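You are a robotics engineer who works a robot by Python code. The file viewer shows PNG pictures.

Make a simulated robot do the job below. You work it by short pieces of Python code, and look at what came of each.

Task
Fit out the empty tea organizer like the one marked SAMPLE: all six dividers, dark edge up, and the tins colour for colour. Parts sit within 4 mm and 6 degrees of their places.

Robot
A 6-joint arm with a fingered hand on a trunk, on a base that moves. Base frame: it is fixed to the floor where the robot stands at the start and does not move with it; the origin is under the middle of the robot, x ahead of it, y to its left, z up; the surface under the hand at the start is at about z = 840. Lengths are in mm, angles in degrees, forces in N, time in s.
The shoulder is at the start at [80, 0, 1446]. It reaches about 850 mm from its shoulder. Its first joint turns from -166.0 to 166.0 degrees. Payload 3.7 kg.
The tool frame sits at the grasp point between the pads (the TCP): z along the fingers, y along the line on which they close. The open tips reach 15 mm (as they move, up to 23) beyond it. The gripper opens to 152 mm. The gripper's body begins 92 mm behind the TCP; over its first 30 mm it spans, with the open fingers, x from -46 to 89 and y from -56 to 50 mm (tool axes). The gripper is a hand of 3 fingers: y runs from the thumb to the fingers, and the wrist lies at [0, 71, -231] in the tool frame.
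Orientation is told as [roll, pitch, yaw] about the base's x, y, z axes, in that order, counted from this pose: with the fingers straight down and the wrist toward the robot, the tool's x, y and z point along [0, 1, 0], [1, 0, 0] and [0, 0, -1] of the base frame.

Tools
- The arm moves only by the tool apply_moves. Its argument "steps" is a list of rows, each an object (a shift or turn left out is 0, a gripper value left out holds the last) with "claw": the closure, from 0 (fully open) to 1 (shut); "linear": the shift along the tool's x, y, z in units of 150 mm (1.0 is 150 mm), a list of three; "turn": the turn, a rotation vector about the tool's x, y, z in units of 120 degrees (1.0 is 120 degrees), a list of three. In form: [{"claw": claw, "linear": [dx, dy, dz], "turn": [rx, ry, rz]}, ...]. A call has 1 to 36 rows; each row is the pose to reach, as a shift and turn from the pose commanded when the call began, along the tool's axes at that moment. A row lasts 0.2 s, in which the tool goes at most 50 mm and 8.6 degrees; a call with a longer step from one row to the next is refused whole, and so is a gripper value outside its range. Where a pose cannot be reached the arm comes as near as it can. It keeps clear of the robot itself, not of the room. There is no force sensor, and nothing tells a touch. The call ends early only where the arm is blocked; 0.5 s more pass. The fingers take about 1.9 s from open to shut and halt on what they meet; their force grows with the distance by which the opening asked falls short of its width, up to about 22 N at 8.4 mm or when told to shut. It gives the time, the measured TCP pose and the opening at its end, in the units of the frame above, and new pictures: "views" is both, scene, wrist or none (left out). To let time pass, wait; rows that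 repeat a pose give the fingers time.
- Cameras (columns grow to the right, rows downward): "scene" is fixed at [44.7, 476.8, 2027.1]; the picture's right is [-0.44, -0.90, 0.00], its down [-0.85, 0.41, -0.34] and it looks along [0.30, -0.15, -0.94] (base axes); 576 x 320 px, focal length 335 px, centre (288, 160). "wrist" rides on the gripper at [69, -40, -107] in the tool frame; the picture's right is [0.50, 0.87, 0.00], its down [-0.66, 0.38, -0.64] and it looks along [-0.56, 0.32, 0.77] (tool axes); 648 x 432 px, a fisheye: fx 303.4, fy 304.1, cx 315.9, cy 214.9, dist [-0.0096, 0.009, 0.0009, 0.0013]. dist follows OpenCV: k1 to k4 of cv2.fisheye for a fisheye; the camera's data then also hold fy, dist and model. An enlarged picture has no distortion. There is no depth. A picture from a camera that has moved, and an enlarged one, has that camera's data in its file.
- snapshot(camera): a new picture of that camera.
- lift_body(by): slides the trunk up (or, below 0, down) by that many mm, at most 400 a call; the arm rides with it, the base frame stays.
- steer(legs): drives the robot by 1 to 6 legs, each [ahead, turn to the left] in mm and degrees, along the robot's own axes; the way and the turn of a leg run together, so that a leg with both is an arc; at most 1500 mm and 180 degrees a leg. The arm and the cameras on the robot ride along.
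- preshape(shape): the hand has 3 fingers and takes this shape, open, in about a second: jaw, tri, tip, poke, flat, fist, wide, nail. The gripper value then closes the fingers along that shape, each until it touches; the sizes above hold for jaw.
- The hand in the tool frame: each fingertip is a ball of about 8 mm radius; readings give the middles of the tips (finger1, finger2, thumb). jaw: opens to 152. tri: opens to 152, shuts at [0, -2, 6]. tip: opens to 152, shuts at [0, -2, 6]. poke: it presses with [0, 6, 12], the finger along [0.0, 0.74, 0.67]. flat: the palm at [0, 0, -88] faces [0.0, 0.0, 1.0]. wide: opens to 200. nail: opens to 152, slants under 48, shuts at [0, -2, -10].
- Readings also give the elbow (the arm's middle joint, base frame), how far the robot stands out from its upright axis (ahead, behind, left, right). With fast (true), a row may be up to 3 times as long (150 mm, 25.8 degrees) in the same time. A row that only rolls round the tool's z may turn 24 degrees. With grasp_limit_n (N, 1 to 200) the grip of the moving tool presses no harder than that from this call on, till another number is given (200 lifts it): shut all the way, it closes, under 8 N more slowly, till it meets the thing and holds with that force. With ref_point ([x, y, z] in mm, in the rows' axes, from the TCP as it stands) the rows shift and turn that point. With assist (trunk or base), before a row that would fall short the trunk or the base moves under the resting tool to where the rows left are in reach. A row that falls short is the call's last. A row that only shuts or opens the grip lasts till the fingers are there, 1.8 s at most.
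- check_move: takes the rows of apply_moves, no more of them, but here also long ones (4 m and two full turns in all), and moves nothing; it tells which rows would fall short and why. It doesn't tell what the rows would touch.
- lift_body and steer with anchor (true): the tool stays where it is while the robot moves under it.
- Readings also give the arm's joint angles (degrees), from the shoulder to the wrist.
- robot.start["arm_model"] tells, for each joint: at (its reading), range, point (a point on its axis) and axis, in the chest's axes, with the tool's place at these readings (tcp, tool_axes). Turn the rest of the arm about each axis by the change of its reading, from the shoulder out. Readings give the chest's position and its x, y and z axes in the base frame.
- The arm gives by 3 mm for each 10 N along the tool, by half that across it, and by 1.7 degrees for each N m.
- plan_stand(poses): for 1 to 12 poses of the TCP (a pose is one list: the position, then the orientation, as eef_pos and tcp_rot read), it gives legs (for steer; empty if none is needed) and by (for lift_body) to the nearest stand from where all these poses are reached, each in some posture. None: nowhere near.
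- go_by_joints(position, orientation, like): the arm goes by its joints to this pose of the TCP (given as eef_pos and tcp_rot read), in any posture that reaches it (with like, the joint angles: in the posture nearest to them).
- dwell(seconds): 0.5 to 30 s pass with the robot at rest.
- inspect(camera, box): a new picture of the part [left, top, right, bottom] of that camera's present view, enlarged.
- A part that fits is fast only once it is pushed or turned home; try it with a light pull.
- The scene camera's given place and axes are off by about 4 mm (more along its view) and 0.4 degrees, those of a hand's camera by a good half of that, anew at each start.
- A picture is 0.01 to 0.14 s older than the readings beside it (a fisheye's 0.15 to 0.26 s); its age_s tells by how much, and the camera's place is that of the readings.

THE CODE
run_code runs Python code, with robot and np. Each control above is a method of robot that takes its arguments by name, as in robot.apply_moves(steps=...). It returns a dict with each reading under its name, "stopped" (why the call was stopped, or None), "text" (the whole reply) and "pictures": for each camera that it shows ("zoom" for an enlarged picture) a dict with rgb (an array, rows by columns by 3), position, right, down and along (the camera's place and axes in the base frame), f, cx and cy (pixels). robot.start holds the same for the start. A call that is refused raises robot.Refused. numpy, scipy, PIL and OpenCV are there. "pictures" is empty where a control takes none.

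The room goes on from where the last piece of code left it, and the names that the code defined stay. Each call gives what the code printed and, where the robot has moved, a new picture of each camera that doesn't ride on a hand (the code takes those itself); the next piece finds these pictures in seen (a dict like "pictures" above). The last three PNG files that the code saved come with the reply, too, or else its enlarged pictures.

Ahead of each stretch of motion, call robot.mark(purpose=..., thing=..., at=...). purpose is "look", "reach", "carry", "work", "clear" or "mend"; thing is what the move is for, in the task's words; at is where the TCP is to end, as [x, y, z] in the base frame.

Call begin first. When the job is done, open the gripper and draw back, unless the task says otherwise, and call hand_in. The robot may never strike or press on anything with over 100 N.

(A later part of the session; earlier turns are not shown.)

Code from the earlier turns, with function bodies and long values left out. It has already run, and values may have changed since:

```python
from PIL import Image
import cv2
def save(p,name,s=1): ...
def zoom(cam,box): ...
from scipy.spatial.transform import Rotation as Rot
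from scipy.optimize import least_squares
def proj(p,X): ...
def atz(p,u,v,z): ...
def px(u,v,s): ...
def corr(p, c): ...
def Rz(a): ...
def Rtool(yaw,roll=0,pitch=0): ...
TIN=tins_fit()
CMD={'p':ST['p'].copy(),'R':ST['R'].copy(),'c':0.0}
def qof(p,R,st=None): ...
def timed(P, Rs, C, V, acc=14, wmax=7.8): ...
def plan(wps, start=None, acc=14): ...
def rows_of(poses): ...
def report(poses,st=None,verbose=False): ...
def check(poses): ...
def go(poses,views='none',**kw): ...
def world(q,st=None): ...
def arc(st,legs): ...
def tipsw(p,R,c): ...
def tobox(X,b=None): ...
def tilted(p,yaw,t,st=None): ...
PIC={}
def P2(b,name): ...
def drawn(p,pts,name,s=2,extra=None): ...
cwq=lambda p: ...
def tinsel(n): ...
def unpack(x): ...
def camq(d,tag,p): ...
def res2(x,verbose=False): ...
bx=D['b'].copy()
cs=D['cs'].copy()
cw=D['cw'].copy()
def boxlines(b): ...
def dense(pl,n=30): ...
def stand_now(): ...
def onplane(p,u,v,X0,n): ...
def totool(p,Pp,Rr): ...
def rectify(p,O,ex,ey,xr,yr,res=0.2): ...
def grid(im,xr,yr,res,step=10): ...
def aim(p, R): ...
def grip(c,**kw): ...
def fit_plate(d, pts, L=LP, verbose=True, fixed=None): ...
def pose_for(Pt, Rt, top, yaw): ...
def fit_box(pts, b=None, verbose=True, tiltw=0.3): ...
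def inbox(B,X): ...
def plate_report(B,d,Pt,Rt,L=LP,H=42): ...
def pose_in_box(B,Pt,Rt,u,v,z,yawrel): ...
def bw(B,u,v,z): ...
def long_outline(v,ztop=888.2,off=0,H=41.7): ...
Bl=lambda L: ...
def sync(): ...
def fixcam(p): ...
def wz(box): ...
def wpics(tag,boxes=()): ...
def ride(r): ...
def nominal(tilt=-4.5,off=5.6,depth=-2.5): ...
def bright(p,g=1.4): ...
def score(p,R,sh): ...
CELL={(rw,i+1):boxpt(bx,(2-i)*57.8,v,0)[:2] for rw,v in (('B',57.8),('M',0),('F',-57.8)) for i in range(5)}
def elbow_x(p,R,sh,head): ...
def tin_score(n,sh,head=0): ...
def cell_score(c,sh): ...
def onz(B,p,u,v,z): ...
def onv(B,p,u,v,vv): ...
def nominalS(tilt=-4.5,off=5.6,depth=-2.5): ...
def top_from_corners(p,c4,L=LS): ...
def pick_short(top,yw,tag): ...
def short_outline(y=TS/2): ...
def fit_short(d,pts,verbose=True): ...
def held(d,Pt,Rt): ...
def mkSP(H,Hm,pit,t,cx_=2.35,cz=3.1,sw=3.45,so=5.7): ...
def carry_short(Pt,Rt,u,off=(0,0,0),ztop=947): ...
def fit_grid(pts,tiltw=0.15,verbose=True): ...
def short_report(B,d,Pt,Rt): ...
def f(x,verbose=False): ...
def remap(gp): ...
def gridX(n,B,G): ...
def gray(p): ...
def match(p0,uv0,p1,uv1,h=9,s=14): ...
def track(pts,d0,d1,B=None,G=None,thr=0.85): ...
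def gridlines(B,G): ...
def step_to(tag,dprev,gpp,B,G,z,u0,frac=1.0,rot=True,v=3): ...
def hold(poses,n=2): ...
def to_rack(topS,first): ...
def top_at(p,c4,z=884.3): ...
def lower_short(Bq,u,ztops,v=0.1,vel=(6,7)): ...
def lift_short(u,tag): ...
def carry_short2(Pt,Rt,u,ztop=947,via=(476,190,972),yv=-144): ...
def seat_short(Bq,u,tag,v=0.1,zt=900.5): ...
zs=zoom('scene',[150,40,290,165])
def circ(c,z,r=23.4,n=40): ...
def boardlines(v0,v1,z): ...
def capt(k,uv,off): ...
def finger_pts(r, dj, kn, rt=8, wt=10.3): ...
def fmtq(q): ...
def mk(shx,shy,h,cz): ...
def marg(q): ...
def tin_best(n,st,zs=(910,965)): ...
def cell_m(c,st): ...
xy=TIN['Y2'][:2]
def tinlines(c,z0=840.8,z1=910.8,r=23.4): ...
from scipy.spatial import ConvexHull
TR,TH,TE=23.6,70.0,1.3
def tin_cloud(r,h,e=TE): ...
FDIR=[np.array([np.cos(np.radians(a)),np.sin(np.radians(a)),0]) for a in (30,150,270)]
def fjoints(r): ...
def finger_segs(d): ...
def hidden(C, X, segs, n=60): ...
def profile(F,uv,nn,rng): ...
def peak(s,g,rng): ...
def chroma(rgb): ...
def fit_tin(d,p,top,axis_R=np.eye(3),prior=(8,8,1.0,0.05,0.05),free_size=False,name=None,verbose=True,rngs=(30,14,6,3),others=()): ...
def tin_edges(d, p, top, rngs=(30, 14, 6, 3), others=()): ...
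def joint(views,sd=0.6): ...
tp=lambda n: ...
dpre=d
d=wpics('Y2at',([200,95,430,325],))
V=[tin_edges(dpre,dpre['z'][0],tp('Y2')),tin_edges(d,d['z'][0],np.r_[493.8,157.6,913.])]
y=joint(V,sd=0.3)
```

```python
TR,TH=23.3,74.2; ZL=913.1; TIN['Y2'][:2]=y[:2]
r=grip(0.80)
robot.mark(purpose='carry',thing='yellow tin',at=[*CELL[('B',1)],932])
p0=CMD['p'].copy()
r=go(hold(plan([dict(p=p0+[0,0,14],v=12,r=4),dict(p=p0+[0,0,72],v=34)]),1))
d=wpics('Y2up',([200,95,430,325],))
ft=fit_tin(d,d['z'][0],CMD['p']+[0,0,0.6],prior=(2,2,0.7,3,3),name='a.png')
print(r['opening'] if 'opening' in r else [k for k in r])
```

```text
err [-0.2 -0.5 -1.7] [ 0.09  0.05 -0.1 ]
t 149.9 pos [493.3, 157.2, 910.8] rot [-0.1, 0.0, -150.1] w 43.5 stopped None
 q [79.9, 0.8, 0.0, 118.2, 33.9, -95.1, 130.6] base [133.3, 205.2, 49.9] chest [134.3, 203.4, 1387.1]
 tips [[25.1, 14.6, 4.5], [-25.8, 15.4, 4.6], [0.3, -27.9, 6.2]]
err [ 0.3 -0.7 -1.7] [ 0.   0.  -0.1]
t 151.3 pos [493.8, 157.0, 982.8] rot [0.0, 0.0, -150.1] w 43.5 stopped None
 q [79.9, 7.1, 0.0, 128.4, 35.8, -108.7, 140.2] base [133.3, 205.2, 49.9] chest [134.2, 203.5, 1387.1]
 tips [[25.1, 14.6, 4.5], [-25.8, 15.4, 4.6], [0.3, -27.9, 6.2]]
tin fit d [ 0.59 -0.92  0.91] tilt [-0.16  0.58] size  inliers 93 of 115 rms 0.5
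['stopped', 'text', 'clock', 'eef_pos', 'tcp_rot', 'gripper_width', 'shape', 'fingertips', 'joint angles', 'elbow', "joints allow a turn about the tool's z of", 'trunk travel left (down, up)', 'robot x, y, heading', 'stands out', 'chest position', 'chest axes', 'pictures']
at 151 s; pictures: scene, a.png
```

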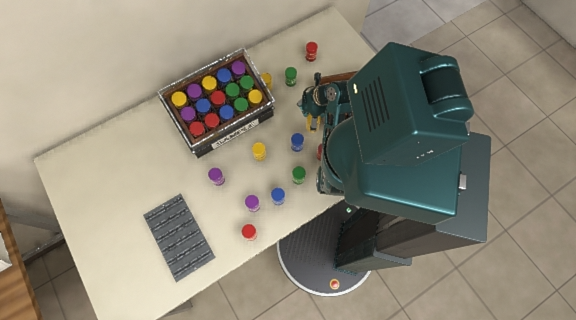

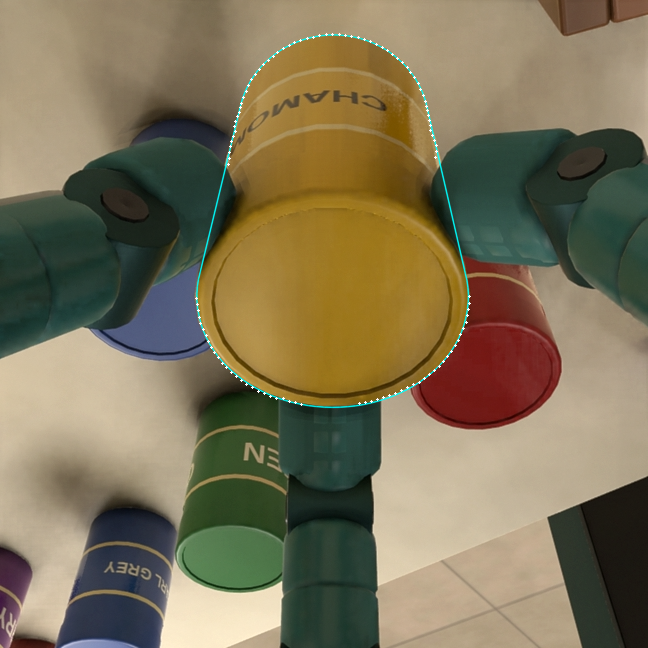

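```python
UV={(r_,i):(115.6-57.8*(i-1),{'B':57.8,'M':0,'F':-57.8}[r_]) for r_ in 'BMF' for i in range(1,6)}
PLACED={}
def grid_samples():
    X=[];T=[];N=[];K=[]
    for k,v0 in enumerate((28.9,-28.9)):
        for uc in (115.6,57.8,0,-57.8,-115.6):
            for du in np.linspace(-19,19,9):
                for s in (1,-1): X.append([v0+s*2.86,uc+du,1.3]);T.append([0,1,0]);N.append([s,0,0]);K.append(k)
    for k,u0 in enumerate((86.7,28.9,-28.9,-86.7)):
        for v in np.linspace(-78,78,33):
            for s in (1,-1): X.append([v,u0+s*2.86,1.3]);T.append([1,0,0]);N.append([0,s,0]);K.append(2+k)
    return map(np.array,(X,T,N,K))
GX,GT,GN,GK=grid_samples(); GDIR=np.abs(GN)
def tin_hidden(C,X,top,r=25.5,h=73):
    f=np.linspace(0.05,1,90)[None,:,None]; Q=C+(X[:,None,:]-C)*f
    return ((np.linalg.norm(Q[...,:2]-top[:2],axis=2)<r)&(Q[...,2]<top[2]+1.5)&(Q[...,2]>top[2]-h-1.5)).any(1)
def fit_cells(d,ps,B0,heldtop=None,name=None,rngs=(2.6,1.6,0.9),verbose=True):
    x=np.zeros(12); segs=finger_segs(d); pr=np.r_[3,3,0.6,0.12,0.12,0.5,np.full(6,0.35)]
    def W(x,i): return B0[0]+x[:3]+(GX[i]+GDIR[i]*x[6+GK[i]][:,None])@(Rot.from_rotvec(np.radians(x[3:6])).as_matrix()@B0[1]).T
    al=np.arange(len(GX)); X=W(x,al); C=corr(ps[0],cw)['position']; vis=~hidden(C,X,segs)
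    if heldtop is not None: vis&=~tin_hidden(C,X,heldtop)
    for c in PLACED: vis&=~tin_hidden(C,X,bw(B0,*UV[c],918.2),r=27.5)
    Cb=inbox(B0,C)[0]
    if Cb[1]>86: vis&=(Cb[2]+(891.3-Cb[2])*(Cb[1]-84.5)/(Cb[1]-GX[:,0]))>931
    for rmm in rngs:
        M=[]
        for p in ps:
            q=corr(p,cw); H,Wd=p['rgb'].shape[:2]; X=W(x,al); u0=proj(q,X); t=proj(q,X+GT@B0[1].T)-u0; t/=np.linalg.norm(t,axis=1)[:,None]
            nn=np.stack([t[:,1],-t[:,0]],1); sc=((proj(q,X+GN@B0[1].T)-u0)*nn).sum(1); nn*=np.sign(sc)[:,None]; sc=np.abs(sc)
            ok=vis&(u0.min(1)>6)&(u0[:,0]<Wd-7)&(u0[:,1]<H-7)&(sc>1.2)
            if ok.sum()==0: continue
            F=np.log(cv2.GaussianBlur(p['rgb'][...,2].astype(np.float32),(0,0),0.7)+12)
            rng=rmm*np.median(sc[ok]); sv,g=profile(F,u0,nn,rng); off,st=peak(sv,-g,rng); ok&=st>0.16
            i=np.nonzero(ok)[0]; M.append((q,i,u0[i]+off[i,None]*nn[i],nn[i],sc[i],p))
        def f(x): return np.r_[np.concatenate([((proj(q,W(x,i))-tg)*nn).sum(1)/sc/0.5 for q,i,tg,nn,sc,p in M]),x/pr]
        sol=least_squares(f,x,loss='cauchy',f_scale=max(0.5,rmm/2.5)); x=sol.x
    res=sol.fun[:-12]*0.5; kk=np.concatenate([GK[m[1]] for m in M]); inl=np.abs(res)<0.35
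    B_=(B0[0]+x[:3],Rot.from_rotvec(np.radians(x[3:6])).as_matrix()@B0[1])
    if verbose: print('grid d',x[:3].round(2),'rot',x[3:6].round(2),'offs',x[6:].round(1),'inliers',[int((inl&(kk==k)).sum()) for k in range(6)],'of',len(res))
    if name:
        ims=[]
        for q,i,tg,nn,sc,p in M:
            im=bright(p,1.35)['rgb'].astype(np.uint8).copy()
            for a in proj(q,W(x,i)): cv2.circle(im,tuple(np.round(a*16).astype(int)),20,(0,255,255),-1,cv2.LINE_AA,4)
            ims.append(im)
        h=max(a.shape[0] for a in ims); Image.fromarray(np.hstack([np.pad(a,((0,h-a.shape[0]),(0,0),(0,0))) for a in ims])).save(name)
    return B_,x[6:],dict(long=int((inl&(kk<2)).sum()),short=int((inl&(kk>=2)).sum()))
BB=(np.array([bx[0]-0.2,bx[1]-2.0,889.2]),Rz(bx[2]+0.05))
def inhand(ft): return CMD['R'].T@(ft['top']-CMD['p']),CMD['R'].T@ft['R']
def cell_pose(Bq,c,Pt,Rt,psi,ztop,dv=0,level=1.0):
    # hand pose that stands the tin upright with its top at ztop over the cell
    R=Rtool(psi); ax=R@Rt[:,2]; w=np.cross(ax,[0,0,1.]); R=Rot.from_rotvec(w*level).as_matrix()@R
    mid=bw(Bq,UV[c][0],UV[c][1]+dv,ztop-55); return mid-R@(Pt+Rt@[0,0,-55]),R
Pt,Rt=inhand(ft); print(Pt)
c=('B',1); pT,RT=cell_pose(BB,c,Pt,Rt,-134.7,976,dv=-0.6)
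poses=hold(plan([dict(p=pT+[-8,8,13],R=RT,r=14),dict(p=pT,R=RT,v=14)]))
report(poses,verbose=True); check(poses+[(pT-[0,0,45],RT,0.8)])
```

```text
[ 1.09 -0.05 -1.51]
[501. 150. 985.] [   0.    0. -149.] 0.8 [  81.    9.  126.   37. -109.  139.]
[517. 132. 985.] [   0.    0. -147.] 0.8 [  82.   12.  121.   38. -109.  136.]
[543. 105. 985.] [   0.    0. -144.] 0.8 [  84.   18.  112.   40. -109.  130.]
[573.  72. 986.] [   0.    0. -140.] 0.8 [  86.   25.  100.   42. -108.  123.]
[598.  45. 986.] [   0.    1. -136.] 0.8 [  87.   31.   90.   42. -107.  117.]
[613.  29. 981.] [   0.    1. -135.] 0.8 [  87.   34.   82.   42. -105.  113.]
[617.  24. 974.] [   0.    1. -135.] 0.8 [  88.   35.   79.   42. -103.  111.]
[617.  24. 974.] [   0.    1. -135.] 0.8 [  88.   35.   79.   42. -103.  111.]
[617.  24. 974.] [   0.    1. -135.] 0.8 [  88.   35.   79.   42. -103.  111.]
rows 9 joint margins [ 76.  75.  21. 122.   6.  33.] max step 11.8
every row is in reach
fingertips at the last pose, as now bent (base frame): [[625.0, -3.0, 924.0], [588.0, 32.0, 924.0], [637.0, 44.0, 923.0]]
at 151 s; pictures: scene
```

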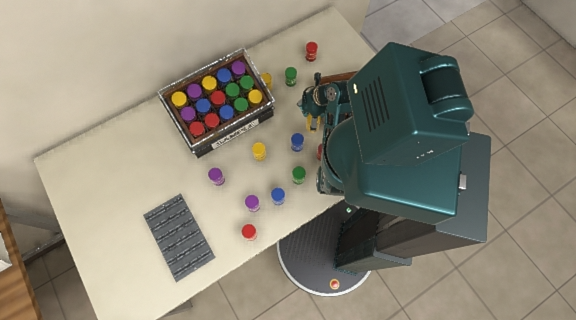

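```python
r=go(poses)
TB=[200,95,430,325]
d=wpics('B1over',(TB,[310,40,570,300],[60,40,320,300]))
ft=fit_tin(d,d['z'][0],CMD['p']+CMD['R']@Pt,axis_R=CMD['R']@Rt,prior=(2,2,0.4,3,3),name='a.png',rngs=(14,6,3))
Bq,Go,info=fit_cells(d,d['z'],BB,ft['top'],name='b.png')
def tin_report(Bq,c,ft):
    t=inbox(Bq,ft['top'])[0]; b=inbox(Bq,ft['top']-ft['R'][:,2]*73)[0]; o=np.r_[UV[c],0]
    print('tin rel. cell: top',(t-o).round(1),'bottom',(b-o).round(1)); return t-o,b-o
tin_report(Bq,c,ft)
```

```text
err [ 0.1 -2.1  0.4] [-0.09  0.03 -0.3 ]
t 153.2 pos [617.6, 22.3, 974.1] rot [0.2, 0.5, -135.0] w 43.5 stopped None
 q [87.7, 35.8, 0.0, 78.1, 41.5, -103.2, 111.0] base [133.3, 205.2, 49.9] chest [134.3, 203.3, 1387.1]
 tips [[25.1, 14.6, 4.5], [-25.8, 15.4, 4.6], [0.3, -27.9, 6.2]]
tin fit d [-0.04  0.22  0.07] tilt [-0.51 -0.65] size  inliers 65 of 87 rms 0.51
grid d [-0.05  2.15  0.1 ] rot [-0.18 -0.02  0.48] offs [-0.5  0.1 -0.8 -0.   0.   0.1] inliers [26, 37, 43, 48, 13, 15] of 218
tin rel. cell: top [ -2.6   0.9 976.2] bottom [ -2.8   1.8 903.2]
at 153 s; pictures: scene, a.png, b.png
```

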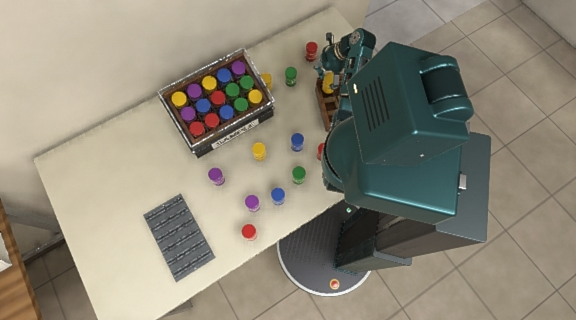

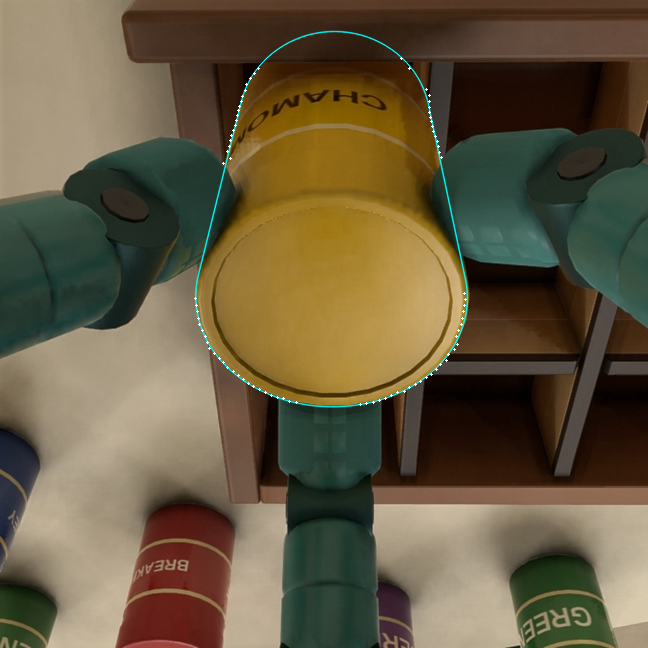

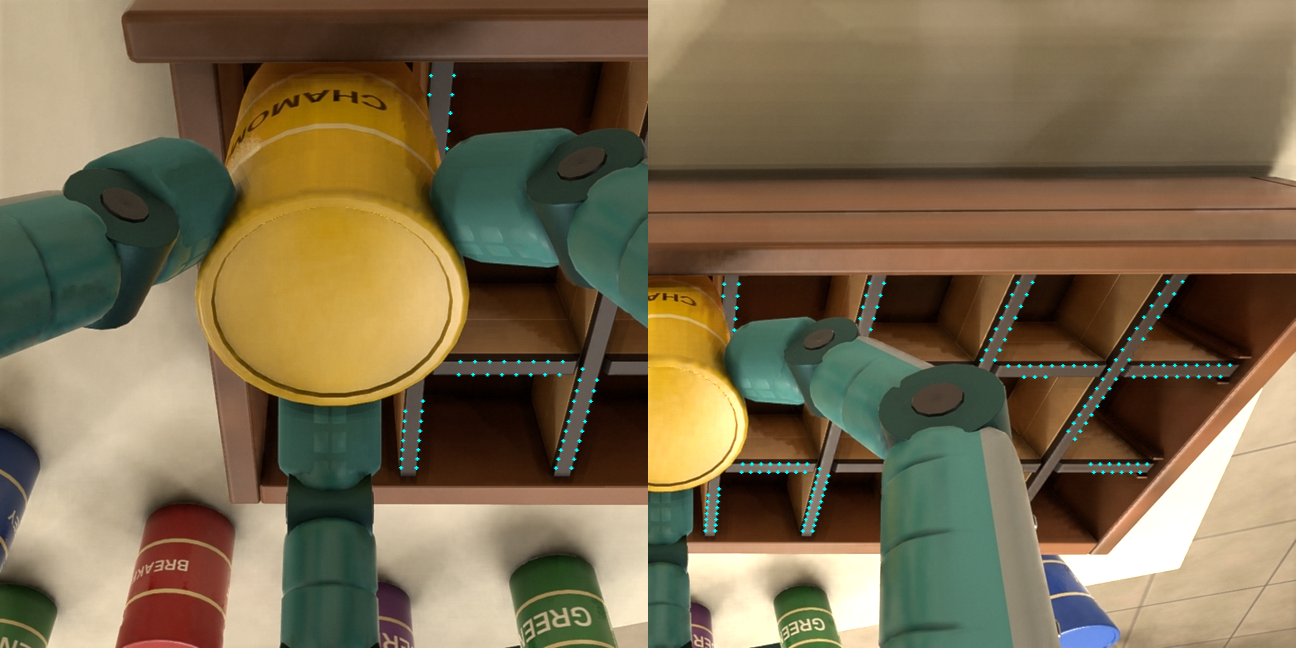

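```python
def hand_pts(r):
    fp=finger_pts(r,(r+17-(r-29)*0.15,-9.5),(56+(r-29)*0.45,-42.5))
    return np.concatenate([np.outer(fp[:,0],e)+np.outer(fp[:,1],[-e[1],e[0],0])+np.outer(fp[:,2],[0,0,1]) for e in FDIR])
def clearances(Bq,p,R,r,extra=()):
    X=p+hand_pts(r)@R.T; T=inbox(Bq,X)
    dz=T[:,2]-929; dv=86-T[:,1]; board=np.where((dz>0)&(dv>0),np.hypot(dz,dv),np.maximum(dz,dv)).min()
    out={'board':board}
    for c in list(PLACED)+list(extra):
        dr=np.linalg.norm(T[:,:2]-UV[c],axis=1)-23.3; dz=T[:,2]-918.2
        m=np.where((dz>0)&(dr>0),np.hypot(dz,dr),np.maximum(dz,dr)).min()
        if m<15: out[c[0]+str(c[1])]=m
    out['rim']=T[:,2].min()-895
    return {k:round(float(v),1) for k,v in out.items()}
for zt in (936,933,930,927):
    p,R=cell_pose(Bq,('B',2),Pt,Rt,-134.7,zt,dv=-1)
    print(zt,p[2].round(1),clearances(Bq,p,R,29.1,[('B',1)]),clearances(Bq,p,R,32.5,[('B',1)]))
for psi in (-145,-150,-155):
    p,R=cell_pose(Bq,('M',2),Pt,Rt,psi,918.5)
    print(psi,clearances(Bq,p,R,34,[('B',1),('B',2),('B',3),('M',1)]))
ft0=dict(top=CMD['p']+CMD['R']@Pt,R=CMD['R']@Rt); tin_report(Bq,c,ft0)
drawn(corr(d['z'][0],cw),[np.array([x]) for x in (CMD['p']+hand_pts(29.1)@CMD['R'].T)[::23]],'a.png',1)
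```

```text
936 933.7 {'board': 4.3, 'B1': 7.3, 'rim': 25.3} {'board': 2.9, 'B1': 6.0, 'rim': 25.3}
933 930.7 {'board': 2.8, 'B1': 5.4, 'rim': 22.3} {'board': 1.4, 'B1': 3.7, 'rim': 22.3}
930 927.7 {'board': 1.3, 'B1': 3.6, 'rim': 19.3} {'board': -0.0, 'B1': 1.9, 'rim': 19.3}
927 924.7 {'board': -0.1, 'B1': 2.0, 'rim': 16.3} {'board': -1.1, 'B1': 0.5, 'rim': 16.3}
-145 {'board': 43.3, 'B1': 3.9, 'B2': 11.8, 'B3': 12.2, 'M1': 3.9, 'rim': 7.8}
-150 {'board': 40.1, 'B1': 3.6, 'B2': 8.2, 'M1': 7.5, 'rim': 7.8}
-155 {'board': 37.1, 'B1': 3.8, 'B2': 4.6, 'M1': 11.0, 'rim': 7.8}
tin rel. cell: top [ -2.8   1.  976.2] bottom [ -2.6   1.  903.2]
at 153 s; pictures: a.png
```

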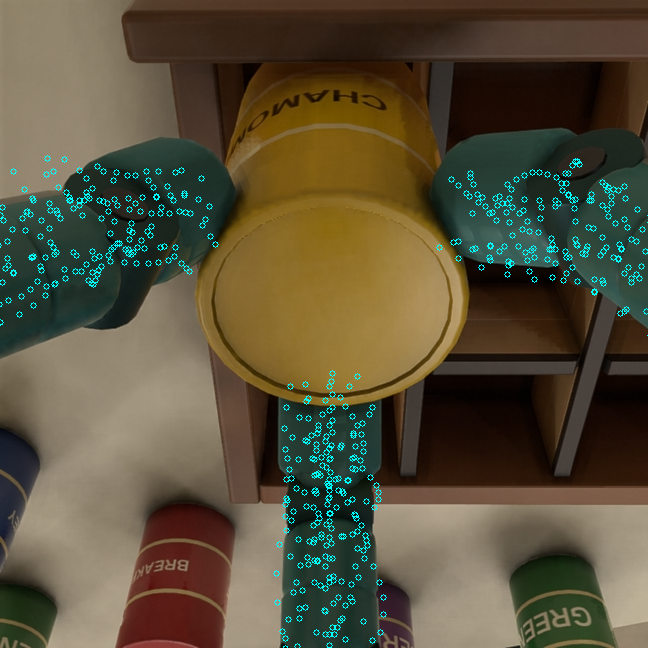

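```python
def insert(Bq,c,psi,k=0.75,colour='tin'):
    back=c[0]=='B'; dv=-0.8 if back else 0
    zt=935 if back else 919.2
    p1,R=cell_pose(Bq,c,Pt,Rt,psi,970,dv); p2,R=cell_pose(Bq,c,Pt,Rt,psi,zt,dv)
    e=(p1-CMD['p'])*[1,1,0]*(1-k); p1=p1-e; p2=p2-e
    poses=plan([dict(p=p1,R=R,v=5,r=2),dict(p=p1-[0,0,9],v=6,r=2),dict(p=p2,R=R,v=14)])
    r=go(poses); return r
r=insert(Bq,c,-134.7)
d=wpics('B1in',(TB,))
save(d['z'][0],'a.png',1)
```

```text
err [ 0.  -0.8 -0.3] [-0.02 -0.04  0.2 ]
t 154.6 pos [616.7, 25.8, 932.2] rot [0.2, 0.6, -134.5] w 43.5 stopped None
 q [87.4, 33.4, 0.0, 73.3, 40.7, -98.0, 106.1] base [133.3, 205.2, 49.9] chest [134.4, 203.3, 1387.1]
 tips [[25.1, 14.6, 4.5], [-25.8, 15.4, 4.6], [0.3, -27.9, 6.2]]
at 155 s; pictures: scene, a.png
```

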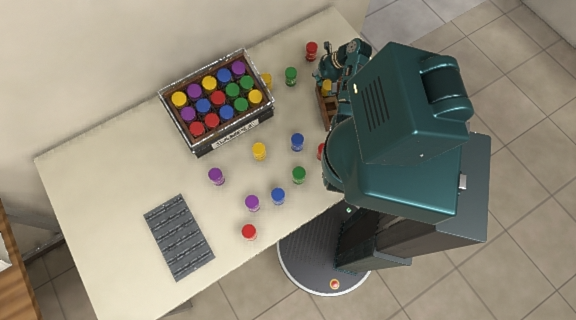

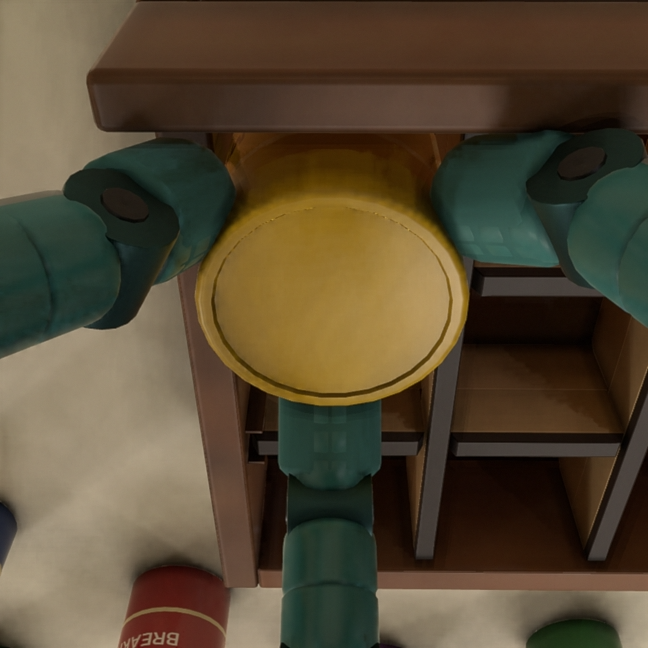

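```python
qs=corr(zs,cs); cpx={'FL':(433,546),'FR':(855,312),'BR':(695,42),'BL':(258,262)}
# wrist views of the glass corners
for k,nm in [('S4up','a.png'),('S2up','b.png')]: pass
def case_from(zf):
    FL,FR=[atz(qs,*px(*cpx[k],2),zf) for k in('FL','FR')]
    def f(z):
        BL,BR=[atz(qs,*px(*cpx[k],2),z[0]) for k in('BL','BR')]; return [np.linalg.norm(BR-BL)-np.linalg.norm(FR-FL)]
    zb=least_squares(f,[1060.]).x[0]; BL,BR=[atz(qs,*px(*cpx[k],2),zb) for k in('BL','BR')]
    return np.array([FL,FR,BR,BL])
TOPC=case_from(1005); print(TOPC,np.linalg.norm(TOPC[0]-TOPC[1]),np.linalg.norm(TOPC[1]-TOPC[2]))
nrm=np.cross(TOPC[1]-TOPC[0],TOPC[3]-TOPC[0]); nrm/=np.linalg.norm(nrm); print(nrm)
ln=[dense(np.r_[TOPC,TOPC[:1]],20)]+[dense(np.array([t,t-nrm*100]),10) for t in TOPC]
drawn(corr(bright(PIC['S2up']['full'],1.2),cw),ln,'a.png',1.5)
drawn(corr(bright(PIC['L1done']['full'],1.2),cw),ln,'b.png',1.5) if False else None
drawn(corr(bright(PIC['high']['full'],1.2),cw),ln,'b.png',1.5)
save(zoom('scene',[300,20,400,120]),'c.png',1.3)
```

```text
[[ 566.64  576.57 1005.  ]
 [ 603.8   257.67 1005.  ]
 [ 798.24  282.58 1079.72]
 [ 762.83  601.69 1079.72]] 321.0632588303179 209.7900008687146
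[-0.35 -0.04  0.94]
at 155 s; pictures: a.png, b.png, c.png
```

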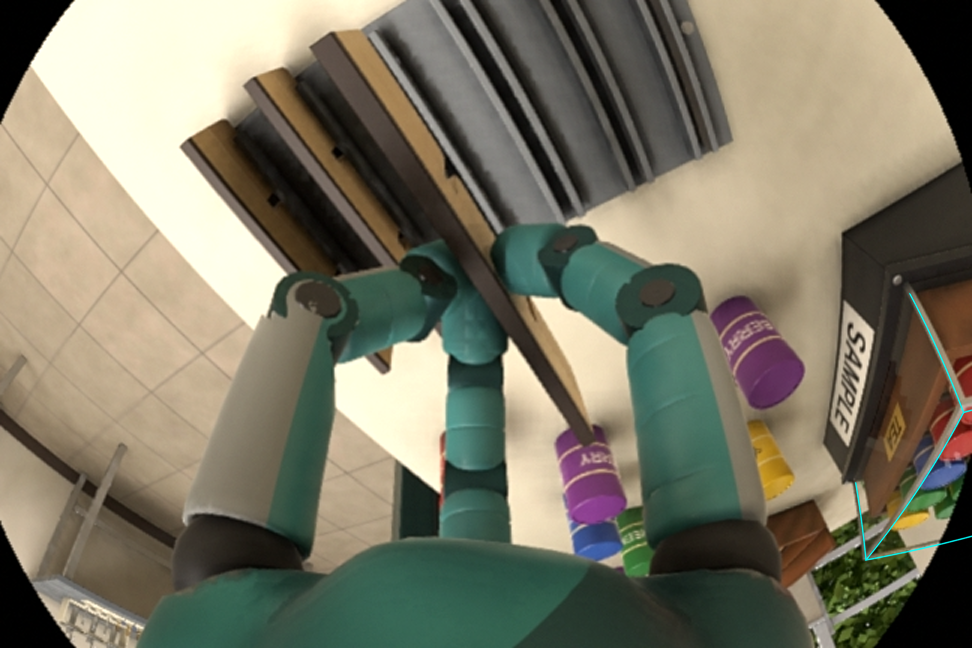

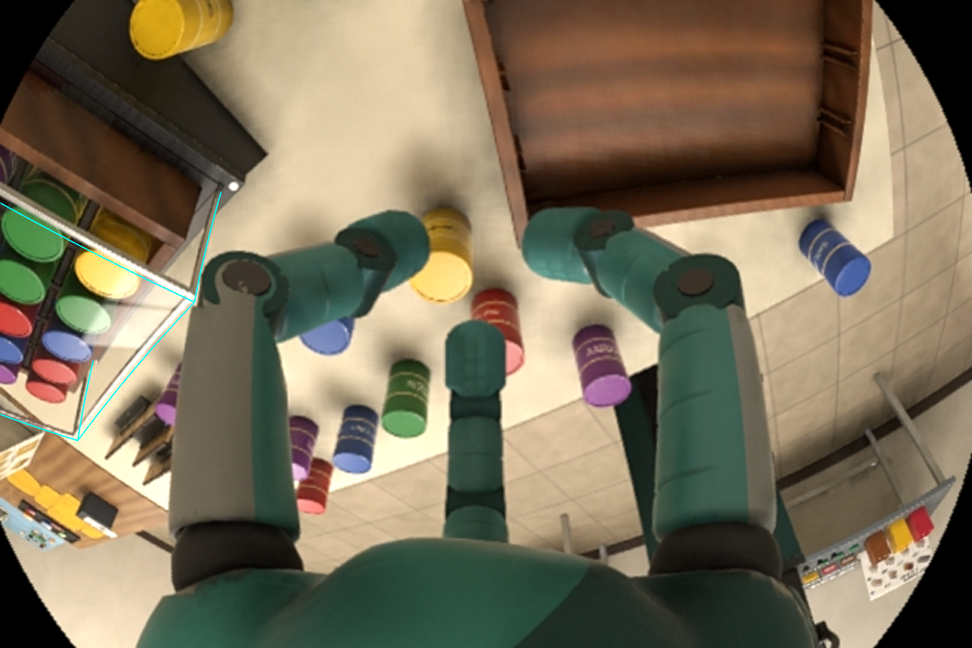

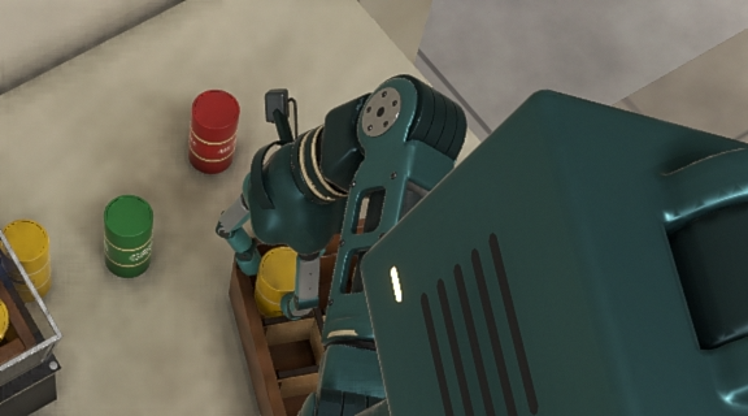

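```python
def hull_eq(Pn): return ConvexHull(Pn).equations
e_u=(TOPC[0]-TOPC[1])/np.linalg.norm(TOPC[0]-TOPC[1]); e_v=np.cross(e_u,nrm); e_v*=np.sign(e_v[0])
sg=np.array([[1,-1],[-1,-1],[-1,1],[1,1]])
GL=np.r_[TOPC+2*(sg[:,:1]*e_u+sg[:,1:]*e_v)+2*nrm,TOPC-100*nrm+2*(sg[:,:1]*e_u+sg[:,1:]*e_v)]
bt=TOPC-100*nrm+8*(sg[:,:1]*e_u+sg[:,1:]*e_v); CASE=[hull_eq(GL),hull_eq(np.r_[bt,bt*[1,1,0]+[0,0,840]])]
def body_pts(r):
    P_=[hand_pts(r)[::5]]; a=np.linspace(0,2*np.pi,24,endpoint=False)
    J=fjoints(r)
    for e in FDIR:
        for f in np.linspace(0,1,6):
            c_=np.array(J[2])*(1-f)+np.array(J[3])*f; P_.append(e*c_[0]+[0,0,c_[1]]+np.c_[13*np.cos(a),13*np.sin(a),0*a])
    for z,yo in ((-95,0),(-120,0),(-150,18),(-190,45),(-231,71)): P_.append(np.c_[54*np.cos(a),yo+54*np.sin(a),z+0*a])
    ec=np.array([.866,-.5,0]); etc=np.array([.5,.866,0])
    for rr,z in ((70,-100),(85,-98),(98,-108),(106,-122),(106,-140)):
        for t in (-14,0,14): P_.append((ec*rr+etc*t+[0,0,z])[None])
    return np.concatenate(P_)
def room(poses,skip=(),tin=False):
    # least clearance of hand (and held tin) to the case, the loose tins and the box with its tins
    out={}
    def put(k,v): out[k]=min(out.get(k,99),float(v))
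    cache={}
    for p,R,c in poses:
        r=round(max(84-76*c,29.1)); 
        if r not in cache: cache[r]=body_pts(r)
        X=p+cache[r]@R.T
        if tin: X=np.r_[X,p+(Pt+tin_cloud(TR,73)[::7]@Rt.T)@R.T]
        put('case',min((X@E[:,:3].T+E[:,3]).max(1).min() for E in CASE))
        cyl=[(n,TIN[n][:2],913.2) for n in LOOSE if n not in skip]+[(c_[0]+str(c_[1])+'cell',bw(BB,*UV[c_],900)[:2],918.2) for c_ in PLACED if c_ not in skip]
        for n,xy,zt in cyl:
            dr=np.linalg.norm(X[:,:2]-xy,axis=1)-23.3; dz=X[:,2]-zt; put(n,np.where((dz>0)&(dr>0),np.hypot(dz,dr),np.maximum(dz,dr)).min())
        T=inbox(BB,X)
        for n,lo,hi in (('box',[-153,-95.3,840],[153,95.3,895]),('board',[-153,86,840],[153,95.3,929])):
            q=np.maximum(np.array(lo)-T,T-np.array(hi)); put(n,(np.linalg.norm(np.maximum(q,0),axis=1)+np.minimum(q.max(1),0)).min())
    print('clear',{k:round(v,1) for k,v in out.items() if v<25}); return out
LOOSE=[n for n in TIN if n!='Y2']
for n,ys in (('P2',(-120,-100,-85,-70)),('Y3',(-147,-135,-120,-102,-90,-63)),('Y1',(-150,-143,-136)),('G1',(-150,-130,-110))):
    for yw in ys:
        print(n,yw,fmtq(qof(np.r_[TIN[n][:2],913],Rtool(yw))),end=' '); room([(np.r_[TIN[n][:2],z],Rtool(yw),0.6) for z in (913,930,950)],skip=(n,))
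```

```text
P2 -120 [10, 10, 107, 13, -79, 162] clear {'case': 4.7}
P2 -100 [13, 12, 105, 26, -85, 142] clear {'case': 4.8}
P2 -85 [15, 14, 101, 34, -92, 128] clear {'case': 6.4}
P2 -70 [16, 17, 97, 39, -100, 116] clear {'case': 18.4}
Y3 -147 [35, -2, 122, 12, -81, 164] clear {'case': 7.1}
Y3 -135 [38, -1, 121, 21, -85, 151] clear {'case': 5.0}
Y3 -120 [41, 1, 119, 30, -91, 137] clear {'case': 4.4}
Y3 -102 [43, 4, 115, 38, -101, 122] clear {'case': 4.4}
Y3 -90 [44, 6, 112, 42, -107, 113] clear {'case': 5.2}
Y3 -63 [43, 11, 105, 46, -122, 93] clear {'case': 16.2}
Y1 -150 [59, 43, 51, 27, -63, 136] clear {'case': -0.4, 'G1': 19.2}
Y1 -143 [59, 44, 48, 31, -66, 128] clear {'case': -0.9, 'G1': 22.1}
Y1 -136 [60, 47, 44, 34, -68, 119] clear {'case': -1.7}
G1 -150 [70, 44, 48, 32, -67, 124] clear {}
G1 -130 [71, 52, 31, 39, -73, 101] clear {}
G1 -110 None clear {'Y1': 18.7}
at 155 s; pictures: none, as the robot has not moved
```

```python
NAME={'R':'red tin','G':'green tin','Y':'yellow tin','B':'blue tin','P':'purple tin'}
CO,CG,CR=0.60,0.80,0.672
def release(c,n,cr=CR):
    p,R=CMD['p'].copy(),CMD['R'].copy()
    robot.mark(purpose='clear',thing=NAME[n[0]],at=(p+[0,0,25]).tolist())
    r=go([(p,R,cr)]); PLACED[c]=n
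def approach_plan(n,Rg,vias,zc=957,start=None):
    p0=(start or CMD)['p'].copy(); xy=TIN[n][:2]; last=np.array(vias[-1]['p'][:2]) if vias else p0[:2]; u=(xy-last)/np.linalg.norm(xy-last)
    first=np.array(vias[0]['p'][:2]) if vias else xy; u0=(first-p0[:2])/np.linalg.norm(first-p0[:2])
    w=[dict(p=[*p0[:2],max(p0[2]+14,938)],v=16,r=6),dict(p=[*(p0[:2]+8*u0),zc+2],r=16)]+vias+[dict(p=[*(xy-12*u),zc],R=Rg,c=CO,r=14),dict(p=[*xy,ZL+30],v=20)]
    return hold(plan(w,start=start))
def look_tin(n,name='a.png'):
    d=wpics(n+'pre',([205,85,425,305],))
    ft=fit_tin(d,d['z'][0],np.r_[TIN[n][:2],ZL],prior=(8,8,0.3,0.03,0.03),name=name); return ft
st0=dict(p=CMD['p'],R=CMD['R'],c=CR); PLACED[c]='Y2'
poses=approach_plan('P2',Rtool(-70),[dict(p=[500,200,957],yaw=-132,c=CO,r=110),dict(p=[462,440,957],yaw=-88,r=70)],start=st0)
report(poses,verbose=False); room(poses[2:]); check(poses)
release(c,'Y2')
dd=wpics('B1done',(TB,)); save(dd['z'][0],'b.png',1)
robot.mark(purpose='reach',thing='purple tin',at=[*TIN['P2'][:2],ZL])
r=go(poses)
ft=look_tin('P2')
```

```text
rows 18 joint margins [ 77.  68.  19. 122.   5.  43.] max step 10.6
clear {'case': 20.1, 'P2': 20.2}
every row is in reach
fingertips at the last pose, as now bent (base frame): [[509.0, 542.0, 938.0], [461.0, 523.0, 938.0], [471.0, 572.0, 937.0]]
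err [ 0.2 -0.9 -0.4] [-0.02 -0.04  0.2 ]
t 155.6 pos [616.9, 25.7, 932.1] rot [0.2, 0.6, -134.5] w 48.4 stopped None
 q [87.4, 33.4, 0.0, 73.3, 40.7, -97.9, 106.1] base [133.3, 205.2, 49.9] chest [134.3, 203.4, 1387.1]
 tips [[27.6, 15.9, 4.8], [-28.0, 15.8, 5.2], [0.2, -31.8, 6.1]]
err [ 0.1 -0.   0.2] [ 0.13 -0.06 -0.  ]
t 159.5 pos [480.5, 546.3, 943.3] rot [0.1, 0.1, -70.0] w 59.9 stopped None
 q [16.2, 18.2, 0.0, 101.7, 40.2, -104.3, 119.6] base [133.3, 205.2, 49.9] chest [133.9, 203.3, 1387.1]
 tips [[33.5, 19.4, 5.5], [-32.9, 19.6, 6.0], [0.4, -38.3, 5.6]]
tin fit d [ 1.15  7.62 -1.14] tilt [-5.6   4.07] size  inliers 84 of 130 rms 0.72
at 160 s; pictures: scene, b.png, a.png
```

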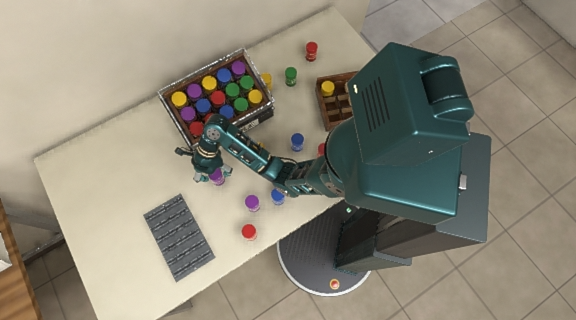

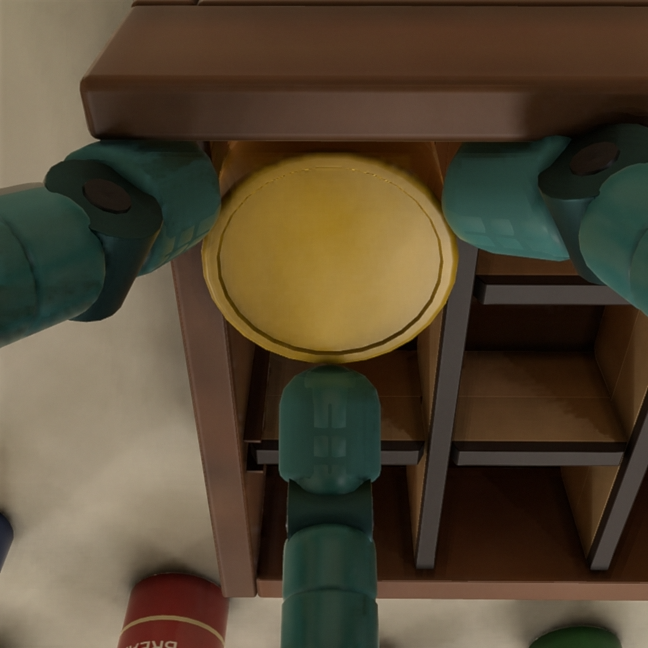

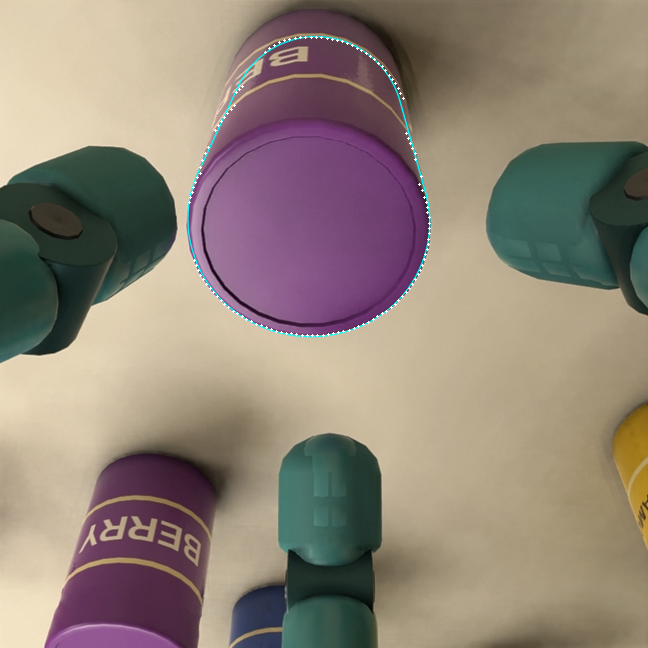

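```python
def rob(r,s): return np.sign(r)*s*np.sqrt(np.log1p((r/s)**2))
def outline(q,X,n=160):
    uv=proj(q,X); hv=ConvexHull(uv).vertices; hv=np.r_[hv,hv[0]]
    s=np.r_[0,np.cumsum(np.linalg.norm(np.diff(uv[hv],axis=0),axis=1))]; ss=np.linspace(0,s[-1],n,endpoint=False)
    j=np.searchsorted(s,ss,side='right')-1; w=((ss-s[j])/(s[j+1]-s[j]))[:,None]
    t=uv[hv[j+1]]-uv[hv[j]]; t/=np.linalg.norm(t,axis=1)[:,None]; nn=np.stack([t[:,1],-t[:,0]],1); u0=uv[hv[j]]*(1-w)+uv[hv[j+1]]*w
    nn*=np.sign(((u0-u0.mean(0))*nn).sum(1))[:,None]; return hv[j],hv[j+1],w,nn
def fit_tin(d,p,top,axis_R=np.eye(3),prior=(8,8,1.0,0.05,0.05),name=None,verbose=True,rngs=(9,5,3),others=(),search=0):
    q=corr(p,cw); Fc=chroma(p['rgb']); segs=finger_segs(d)+list(others); x=np.zeros(5); H,W=Fc.shape[:2]; pr=np.array(prior,float)
    def place(x,L): return top+x[:3]+L@(Rot.from_rotvec(np.radians([x[3],x[4],0])).as_matrix()@axis_R).T
    L0=tin_cloud(TR,TH); cuv=proj(q,place(x,np.array([[0,0,0.]])))[0]
    c0=np.median(cv2.getRectSubPix(Fc,(41,41),tuple(map(float,cuv))).reshape(-1,3),0)
    F=np.minimum(np.linalg.norm(Fc-c0,axis=2),60).astype(np.float32)
    def samples(x):
        a,b,w,nn=outline(q,place(x,L0)); L=L0[a]*(1-w)+L0[b]*w; X=place(x,L); u0=proj(q,X)
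        ok=~hidden(q['position'],X,segs)&(u0.min(1)>4)&(u0[:,0]<W-5)&(u0[:,1]<H-5); return L,u0,nn,ok
    if search:
        L,u0,nn,ok=samples(x); Fs=cv2.GaussianBlur(F,(0,0),2.5); best=(-1e9,)
        g=lambda uv: cv2.remap(Fs,uv[None,:,0].astype(np.float32),uv[None,:,1].astype(np.float32),cv2.INTER_LINEAR,borderMode=cv2.BORDER_REPLICATE)[0]
        for dx in np.arange(-search,search+.1,1.):
            for dy in np.arange(-search,search+.1,1.):
                u=proj(q,place(np.r_[dx,dy,0,0,0],L[ok])); sc=np.mean(g(u+5*nn[ok])+g(u+11*nn[ok])-g(u-5*nn[ok])-g(u-11*nn[ok]))
                if sc>best[0]: best=(sc,dx,dy)
        x[:2]=best[1:]
    for rng in rngs:
        L,u0,nn,ok=samples(x); sv,g=profile(F,u0,nn,rng); off,st=peak(sv,g,rng); ok&=st>3.5; tg=u0+off[:,None]*nn
        res=lambda x: ((proj(q,place(x,L[ok]))-tg[ok])*nn[ok]).sum(1)
        x=least_squares(lambda x: np.r_[rob(res(x),max(1.0,rng/4))*0.4,x/pr],x).x
    rs=res(x); inl=int((np.abs(rs)<1.5).sum())
    if verbose: print('tin fit d',x[:3].round(2),'tilt',x[3:5].round(2),'inliers',inl,'of',ok.sum())
    Rm=Rot.from_rotvec(np.radians([x[3],x[4],0])).as_matrix()@axis_R
    if name:
        im=bright(p,1.15)['rgb'].astype(np.uint8).copy(); uv=proj(q,place(x,L0)); hv=ConvexHull(uv).vertices
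        cv2.polylines(im,[np.round(uv[hv]*16).astype(np.int32)],True,(0,255,255),1,cv2.LINE_AA,4); Image.fromarray(im).save(name)
    return dict(top=top+x[:3],R=Rm,x=x,inl=inl,n=int(ok.sum()))
def look_tin(n,name='a.png'):
    d=wpics(n+'pre',([195,65,435,305],))
    return fit_tin(d,d['z'][0],np.r_[TIN[n][:2],ZL],prior=(10,10,0.3,0.05,0.05),name=name,search=12)
ft=look_tin('P2'); print(ft['top'])
BOARD=lambda: [(bw(BB,-160,90.5,z),bw(BB,160,90.5,z),8.) for z in (923,912,901)]
dd=PIC['B1done']; f1=fit_tin(dd,dd['z'][0],bw(BB,115.6,57.8,918.2),prior=(3,3,3,0.3,0.3),others=BOARD(),search=4,name='b.png'); print(inbox(Bq,f1['top']))
```

```text
tin fit d [ 0.3   6.56 -0.44] tilt [-0.02  0.01] inliers 124 of 132
[480.67 552.87 912.66]
tin fit d [0.04 2.4  5.72] tilt [-0.02 -0.02] inliers 51 of 61
[[115.28  58.83 924.1 ]]
at 160 s; pictures: a.png, b.png
```

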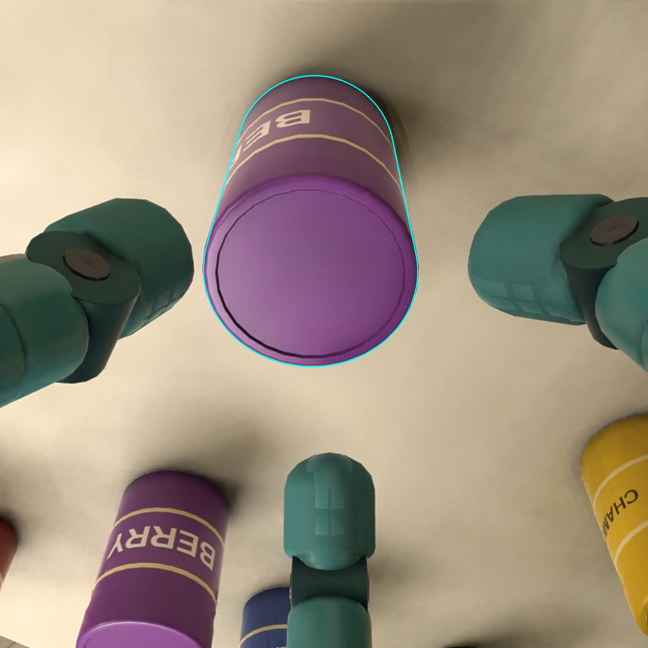

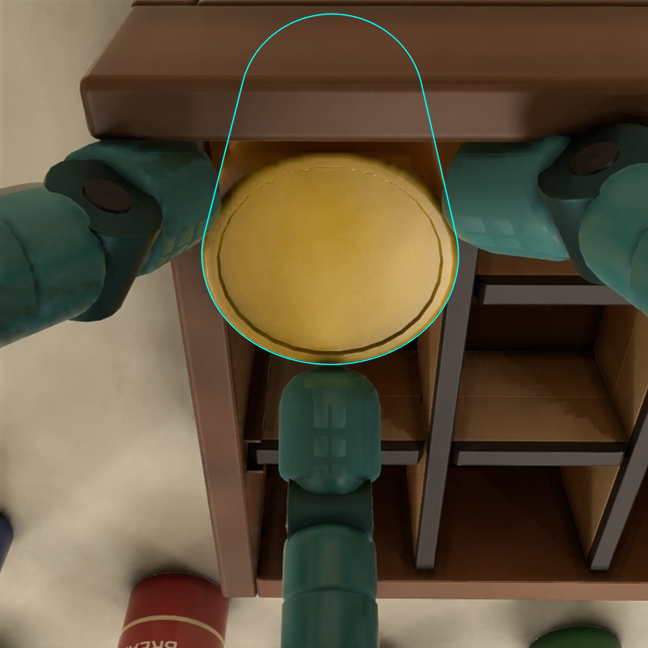

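```python
def pick(n,ft,Rg=None,dz=-0.5):
    global Pt,Rt
    Rg=CMD['R'] if Rg is None else Rg; xy=ft['top'][:2]; TIN[n][:2]=xy
    pg=np.r_[xy,ZL+dz-6]-Rg@[0,0,6]
    poses=plan([dict(p=pg+[0,0,17],R=Rg,v=10,r=5),dict(p=pg,v=12)])
    r=go(poses+[(pg,Rg,CO),(pg,Rg,CG)])
    rr=np.linalg.norm(np.array(r['fingertips'])[:,:2],axis=1); assert (np.abs(rr-29.3)<3).all(),rr
    d=wpics(n+'grip',(TB,)); f=fit_tin(d,d['z'][0],np.r_[xy,ZL],prior=(2,2,0.4,1.5,1.5),rngs=(12,6,3)); Pt,Rt=inhand(f); print('in hand',Pt.round(1))
    LOOSE.remove(n); return f
def carry_plan(c,psi,vias,zc=1000,zh=976,lead=None):
    pT,RT=cell_pose(BB,c,Pt,Rt,psi,zh,dv=-0.8 if c[0]=='B' else 0); p0=CMD['p'].copy()
    last=np.array(vias[-1]['p'][:2]) if vias else p0[:2]; u=(pT[:2]-last)/np.linalg.norm(pT[:2]-last)
    first=np.array(vias[0]['p'][:2]) if vias else pT[:2]; u0=(first-p0[:2])/np.linalg.norm(first-p0[:2])
    w=[dict(p=p0+[0,0,12],v=12,r=4)]+(lead or [dict(p=[*(p0[:2]+6*u0),zc],v=40,r=18)])+vias+[dict(p=[*(pT[:2]-5*u),zc],R=RT,r=14),dict(p=pT,R=RT,v=14)]
    poses=hold(plan(w)); report(poses); room(poses[3:],tin=True); return poses
def look_cell(c,tag):
    global Pt,Rt
    d=wpics(tag,(TB,[310,40,570,300],[60,40,320,300]))
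    oth=BOARD()+[(bw(BB,*UV[k],870),bw(BB,*UV[k],903),28.) for k in PLACED]
    f=fit_tin(d,d['z'][0],CMD['p']+CMD['R']@Pt,axis_R=CMD['R']@Rt,prior=(1,1,0.4,0.5,0.5),rngs=(10,6,3),others=oth)
    Pt,Rt=inhand(f)
    Bq,Go,info=fit_cells(d,d['z'],BB,f['top'],name='b.png',rngs=(3.2,2.2,1.5,0.9)); t,b=tin_report(Bq,c,f)
    im=np.array(Image.open('b.png')); q=corr(d['z'][0],cw); uv=proj(q,f['top']+tin_cloud(TR,TH)@f['R'].T); hv=ConvexHull(uv).vertices
    cv2.polylines(im,[np.round(uv[hv]*16).astype(np.int32)],True,(0,255,255),1,cv2.LINE_AA,4); Image.fromarray(im[:,:1296]).save('b.png')
    return Bq,d,f,info
pick('P2',ft)
c=('B',2); poses=carry_plan(c,-134.7,[dict(p=[462,430,1000],yaw=-92,r=60),dict(p=[505,150,1000],yaw=-134,r=100)])
check(poses)
```

```text
err [ 1.3 -1.2  1.4] [ 0.03 -0.09  0.  ]
t 161.6 pos [482.0, 551.7, 914.0] rot [0.1, 0.0, -70.0] w 46.1 stopped None
 q [15.6, 17.2, 0.0, 96.4, 39.1, -99.2, 116.0] base [133.3, 205.2, 49.9] chest [134.2, 203.6, 1387.1]
 tips [[25.3, 14.3, 5.1], [-25.6, 15.4, 4.5], [-0.7, -27.9, 5.2]]
tin fit d [ 1.61  1.29 -0.29] tilt [-0.48  0.26] inliers 99 of 101
in hand [ 2.  -0.7 -0.2]
rows 22 joint margins [ 70.  73.  14. 118.  -4.  35.] max step 11.1
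clear {'B1': 14.0, 'Y3': 13.8, 'B1cell': 9.0, 'box': 8.0, 'board': 5.9}
would fall short: row 8, 9, 10, 11, 12, 13, 14, 15, 16, 17, 18, 19, 20, 21, 22 (row 8: joint 5 at its end (1 is at the shoulder); short by 35.0 mm and 5.0 degrees; another posture of the arm reaches the last pose; with assist the robot looks for a place from which the rows are in reach)
fingertips at the last pose, as now bent (base frame): [[609.0, -59.0, 970.0], [572.0, -24.0, 970.0], [621.0, -12.0, 970.0]]
at 162 s; pictures: scene, 454_zoom.png
```

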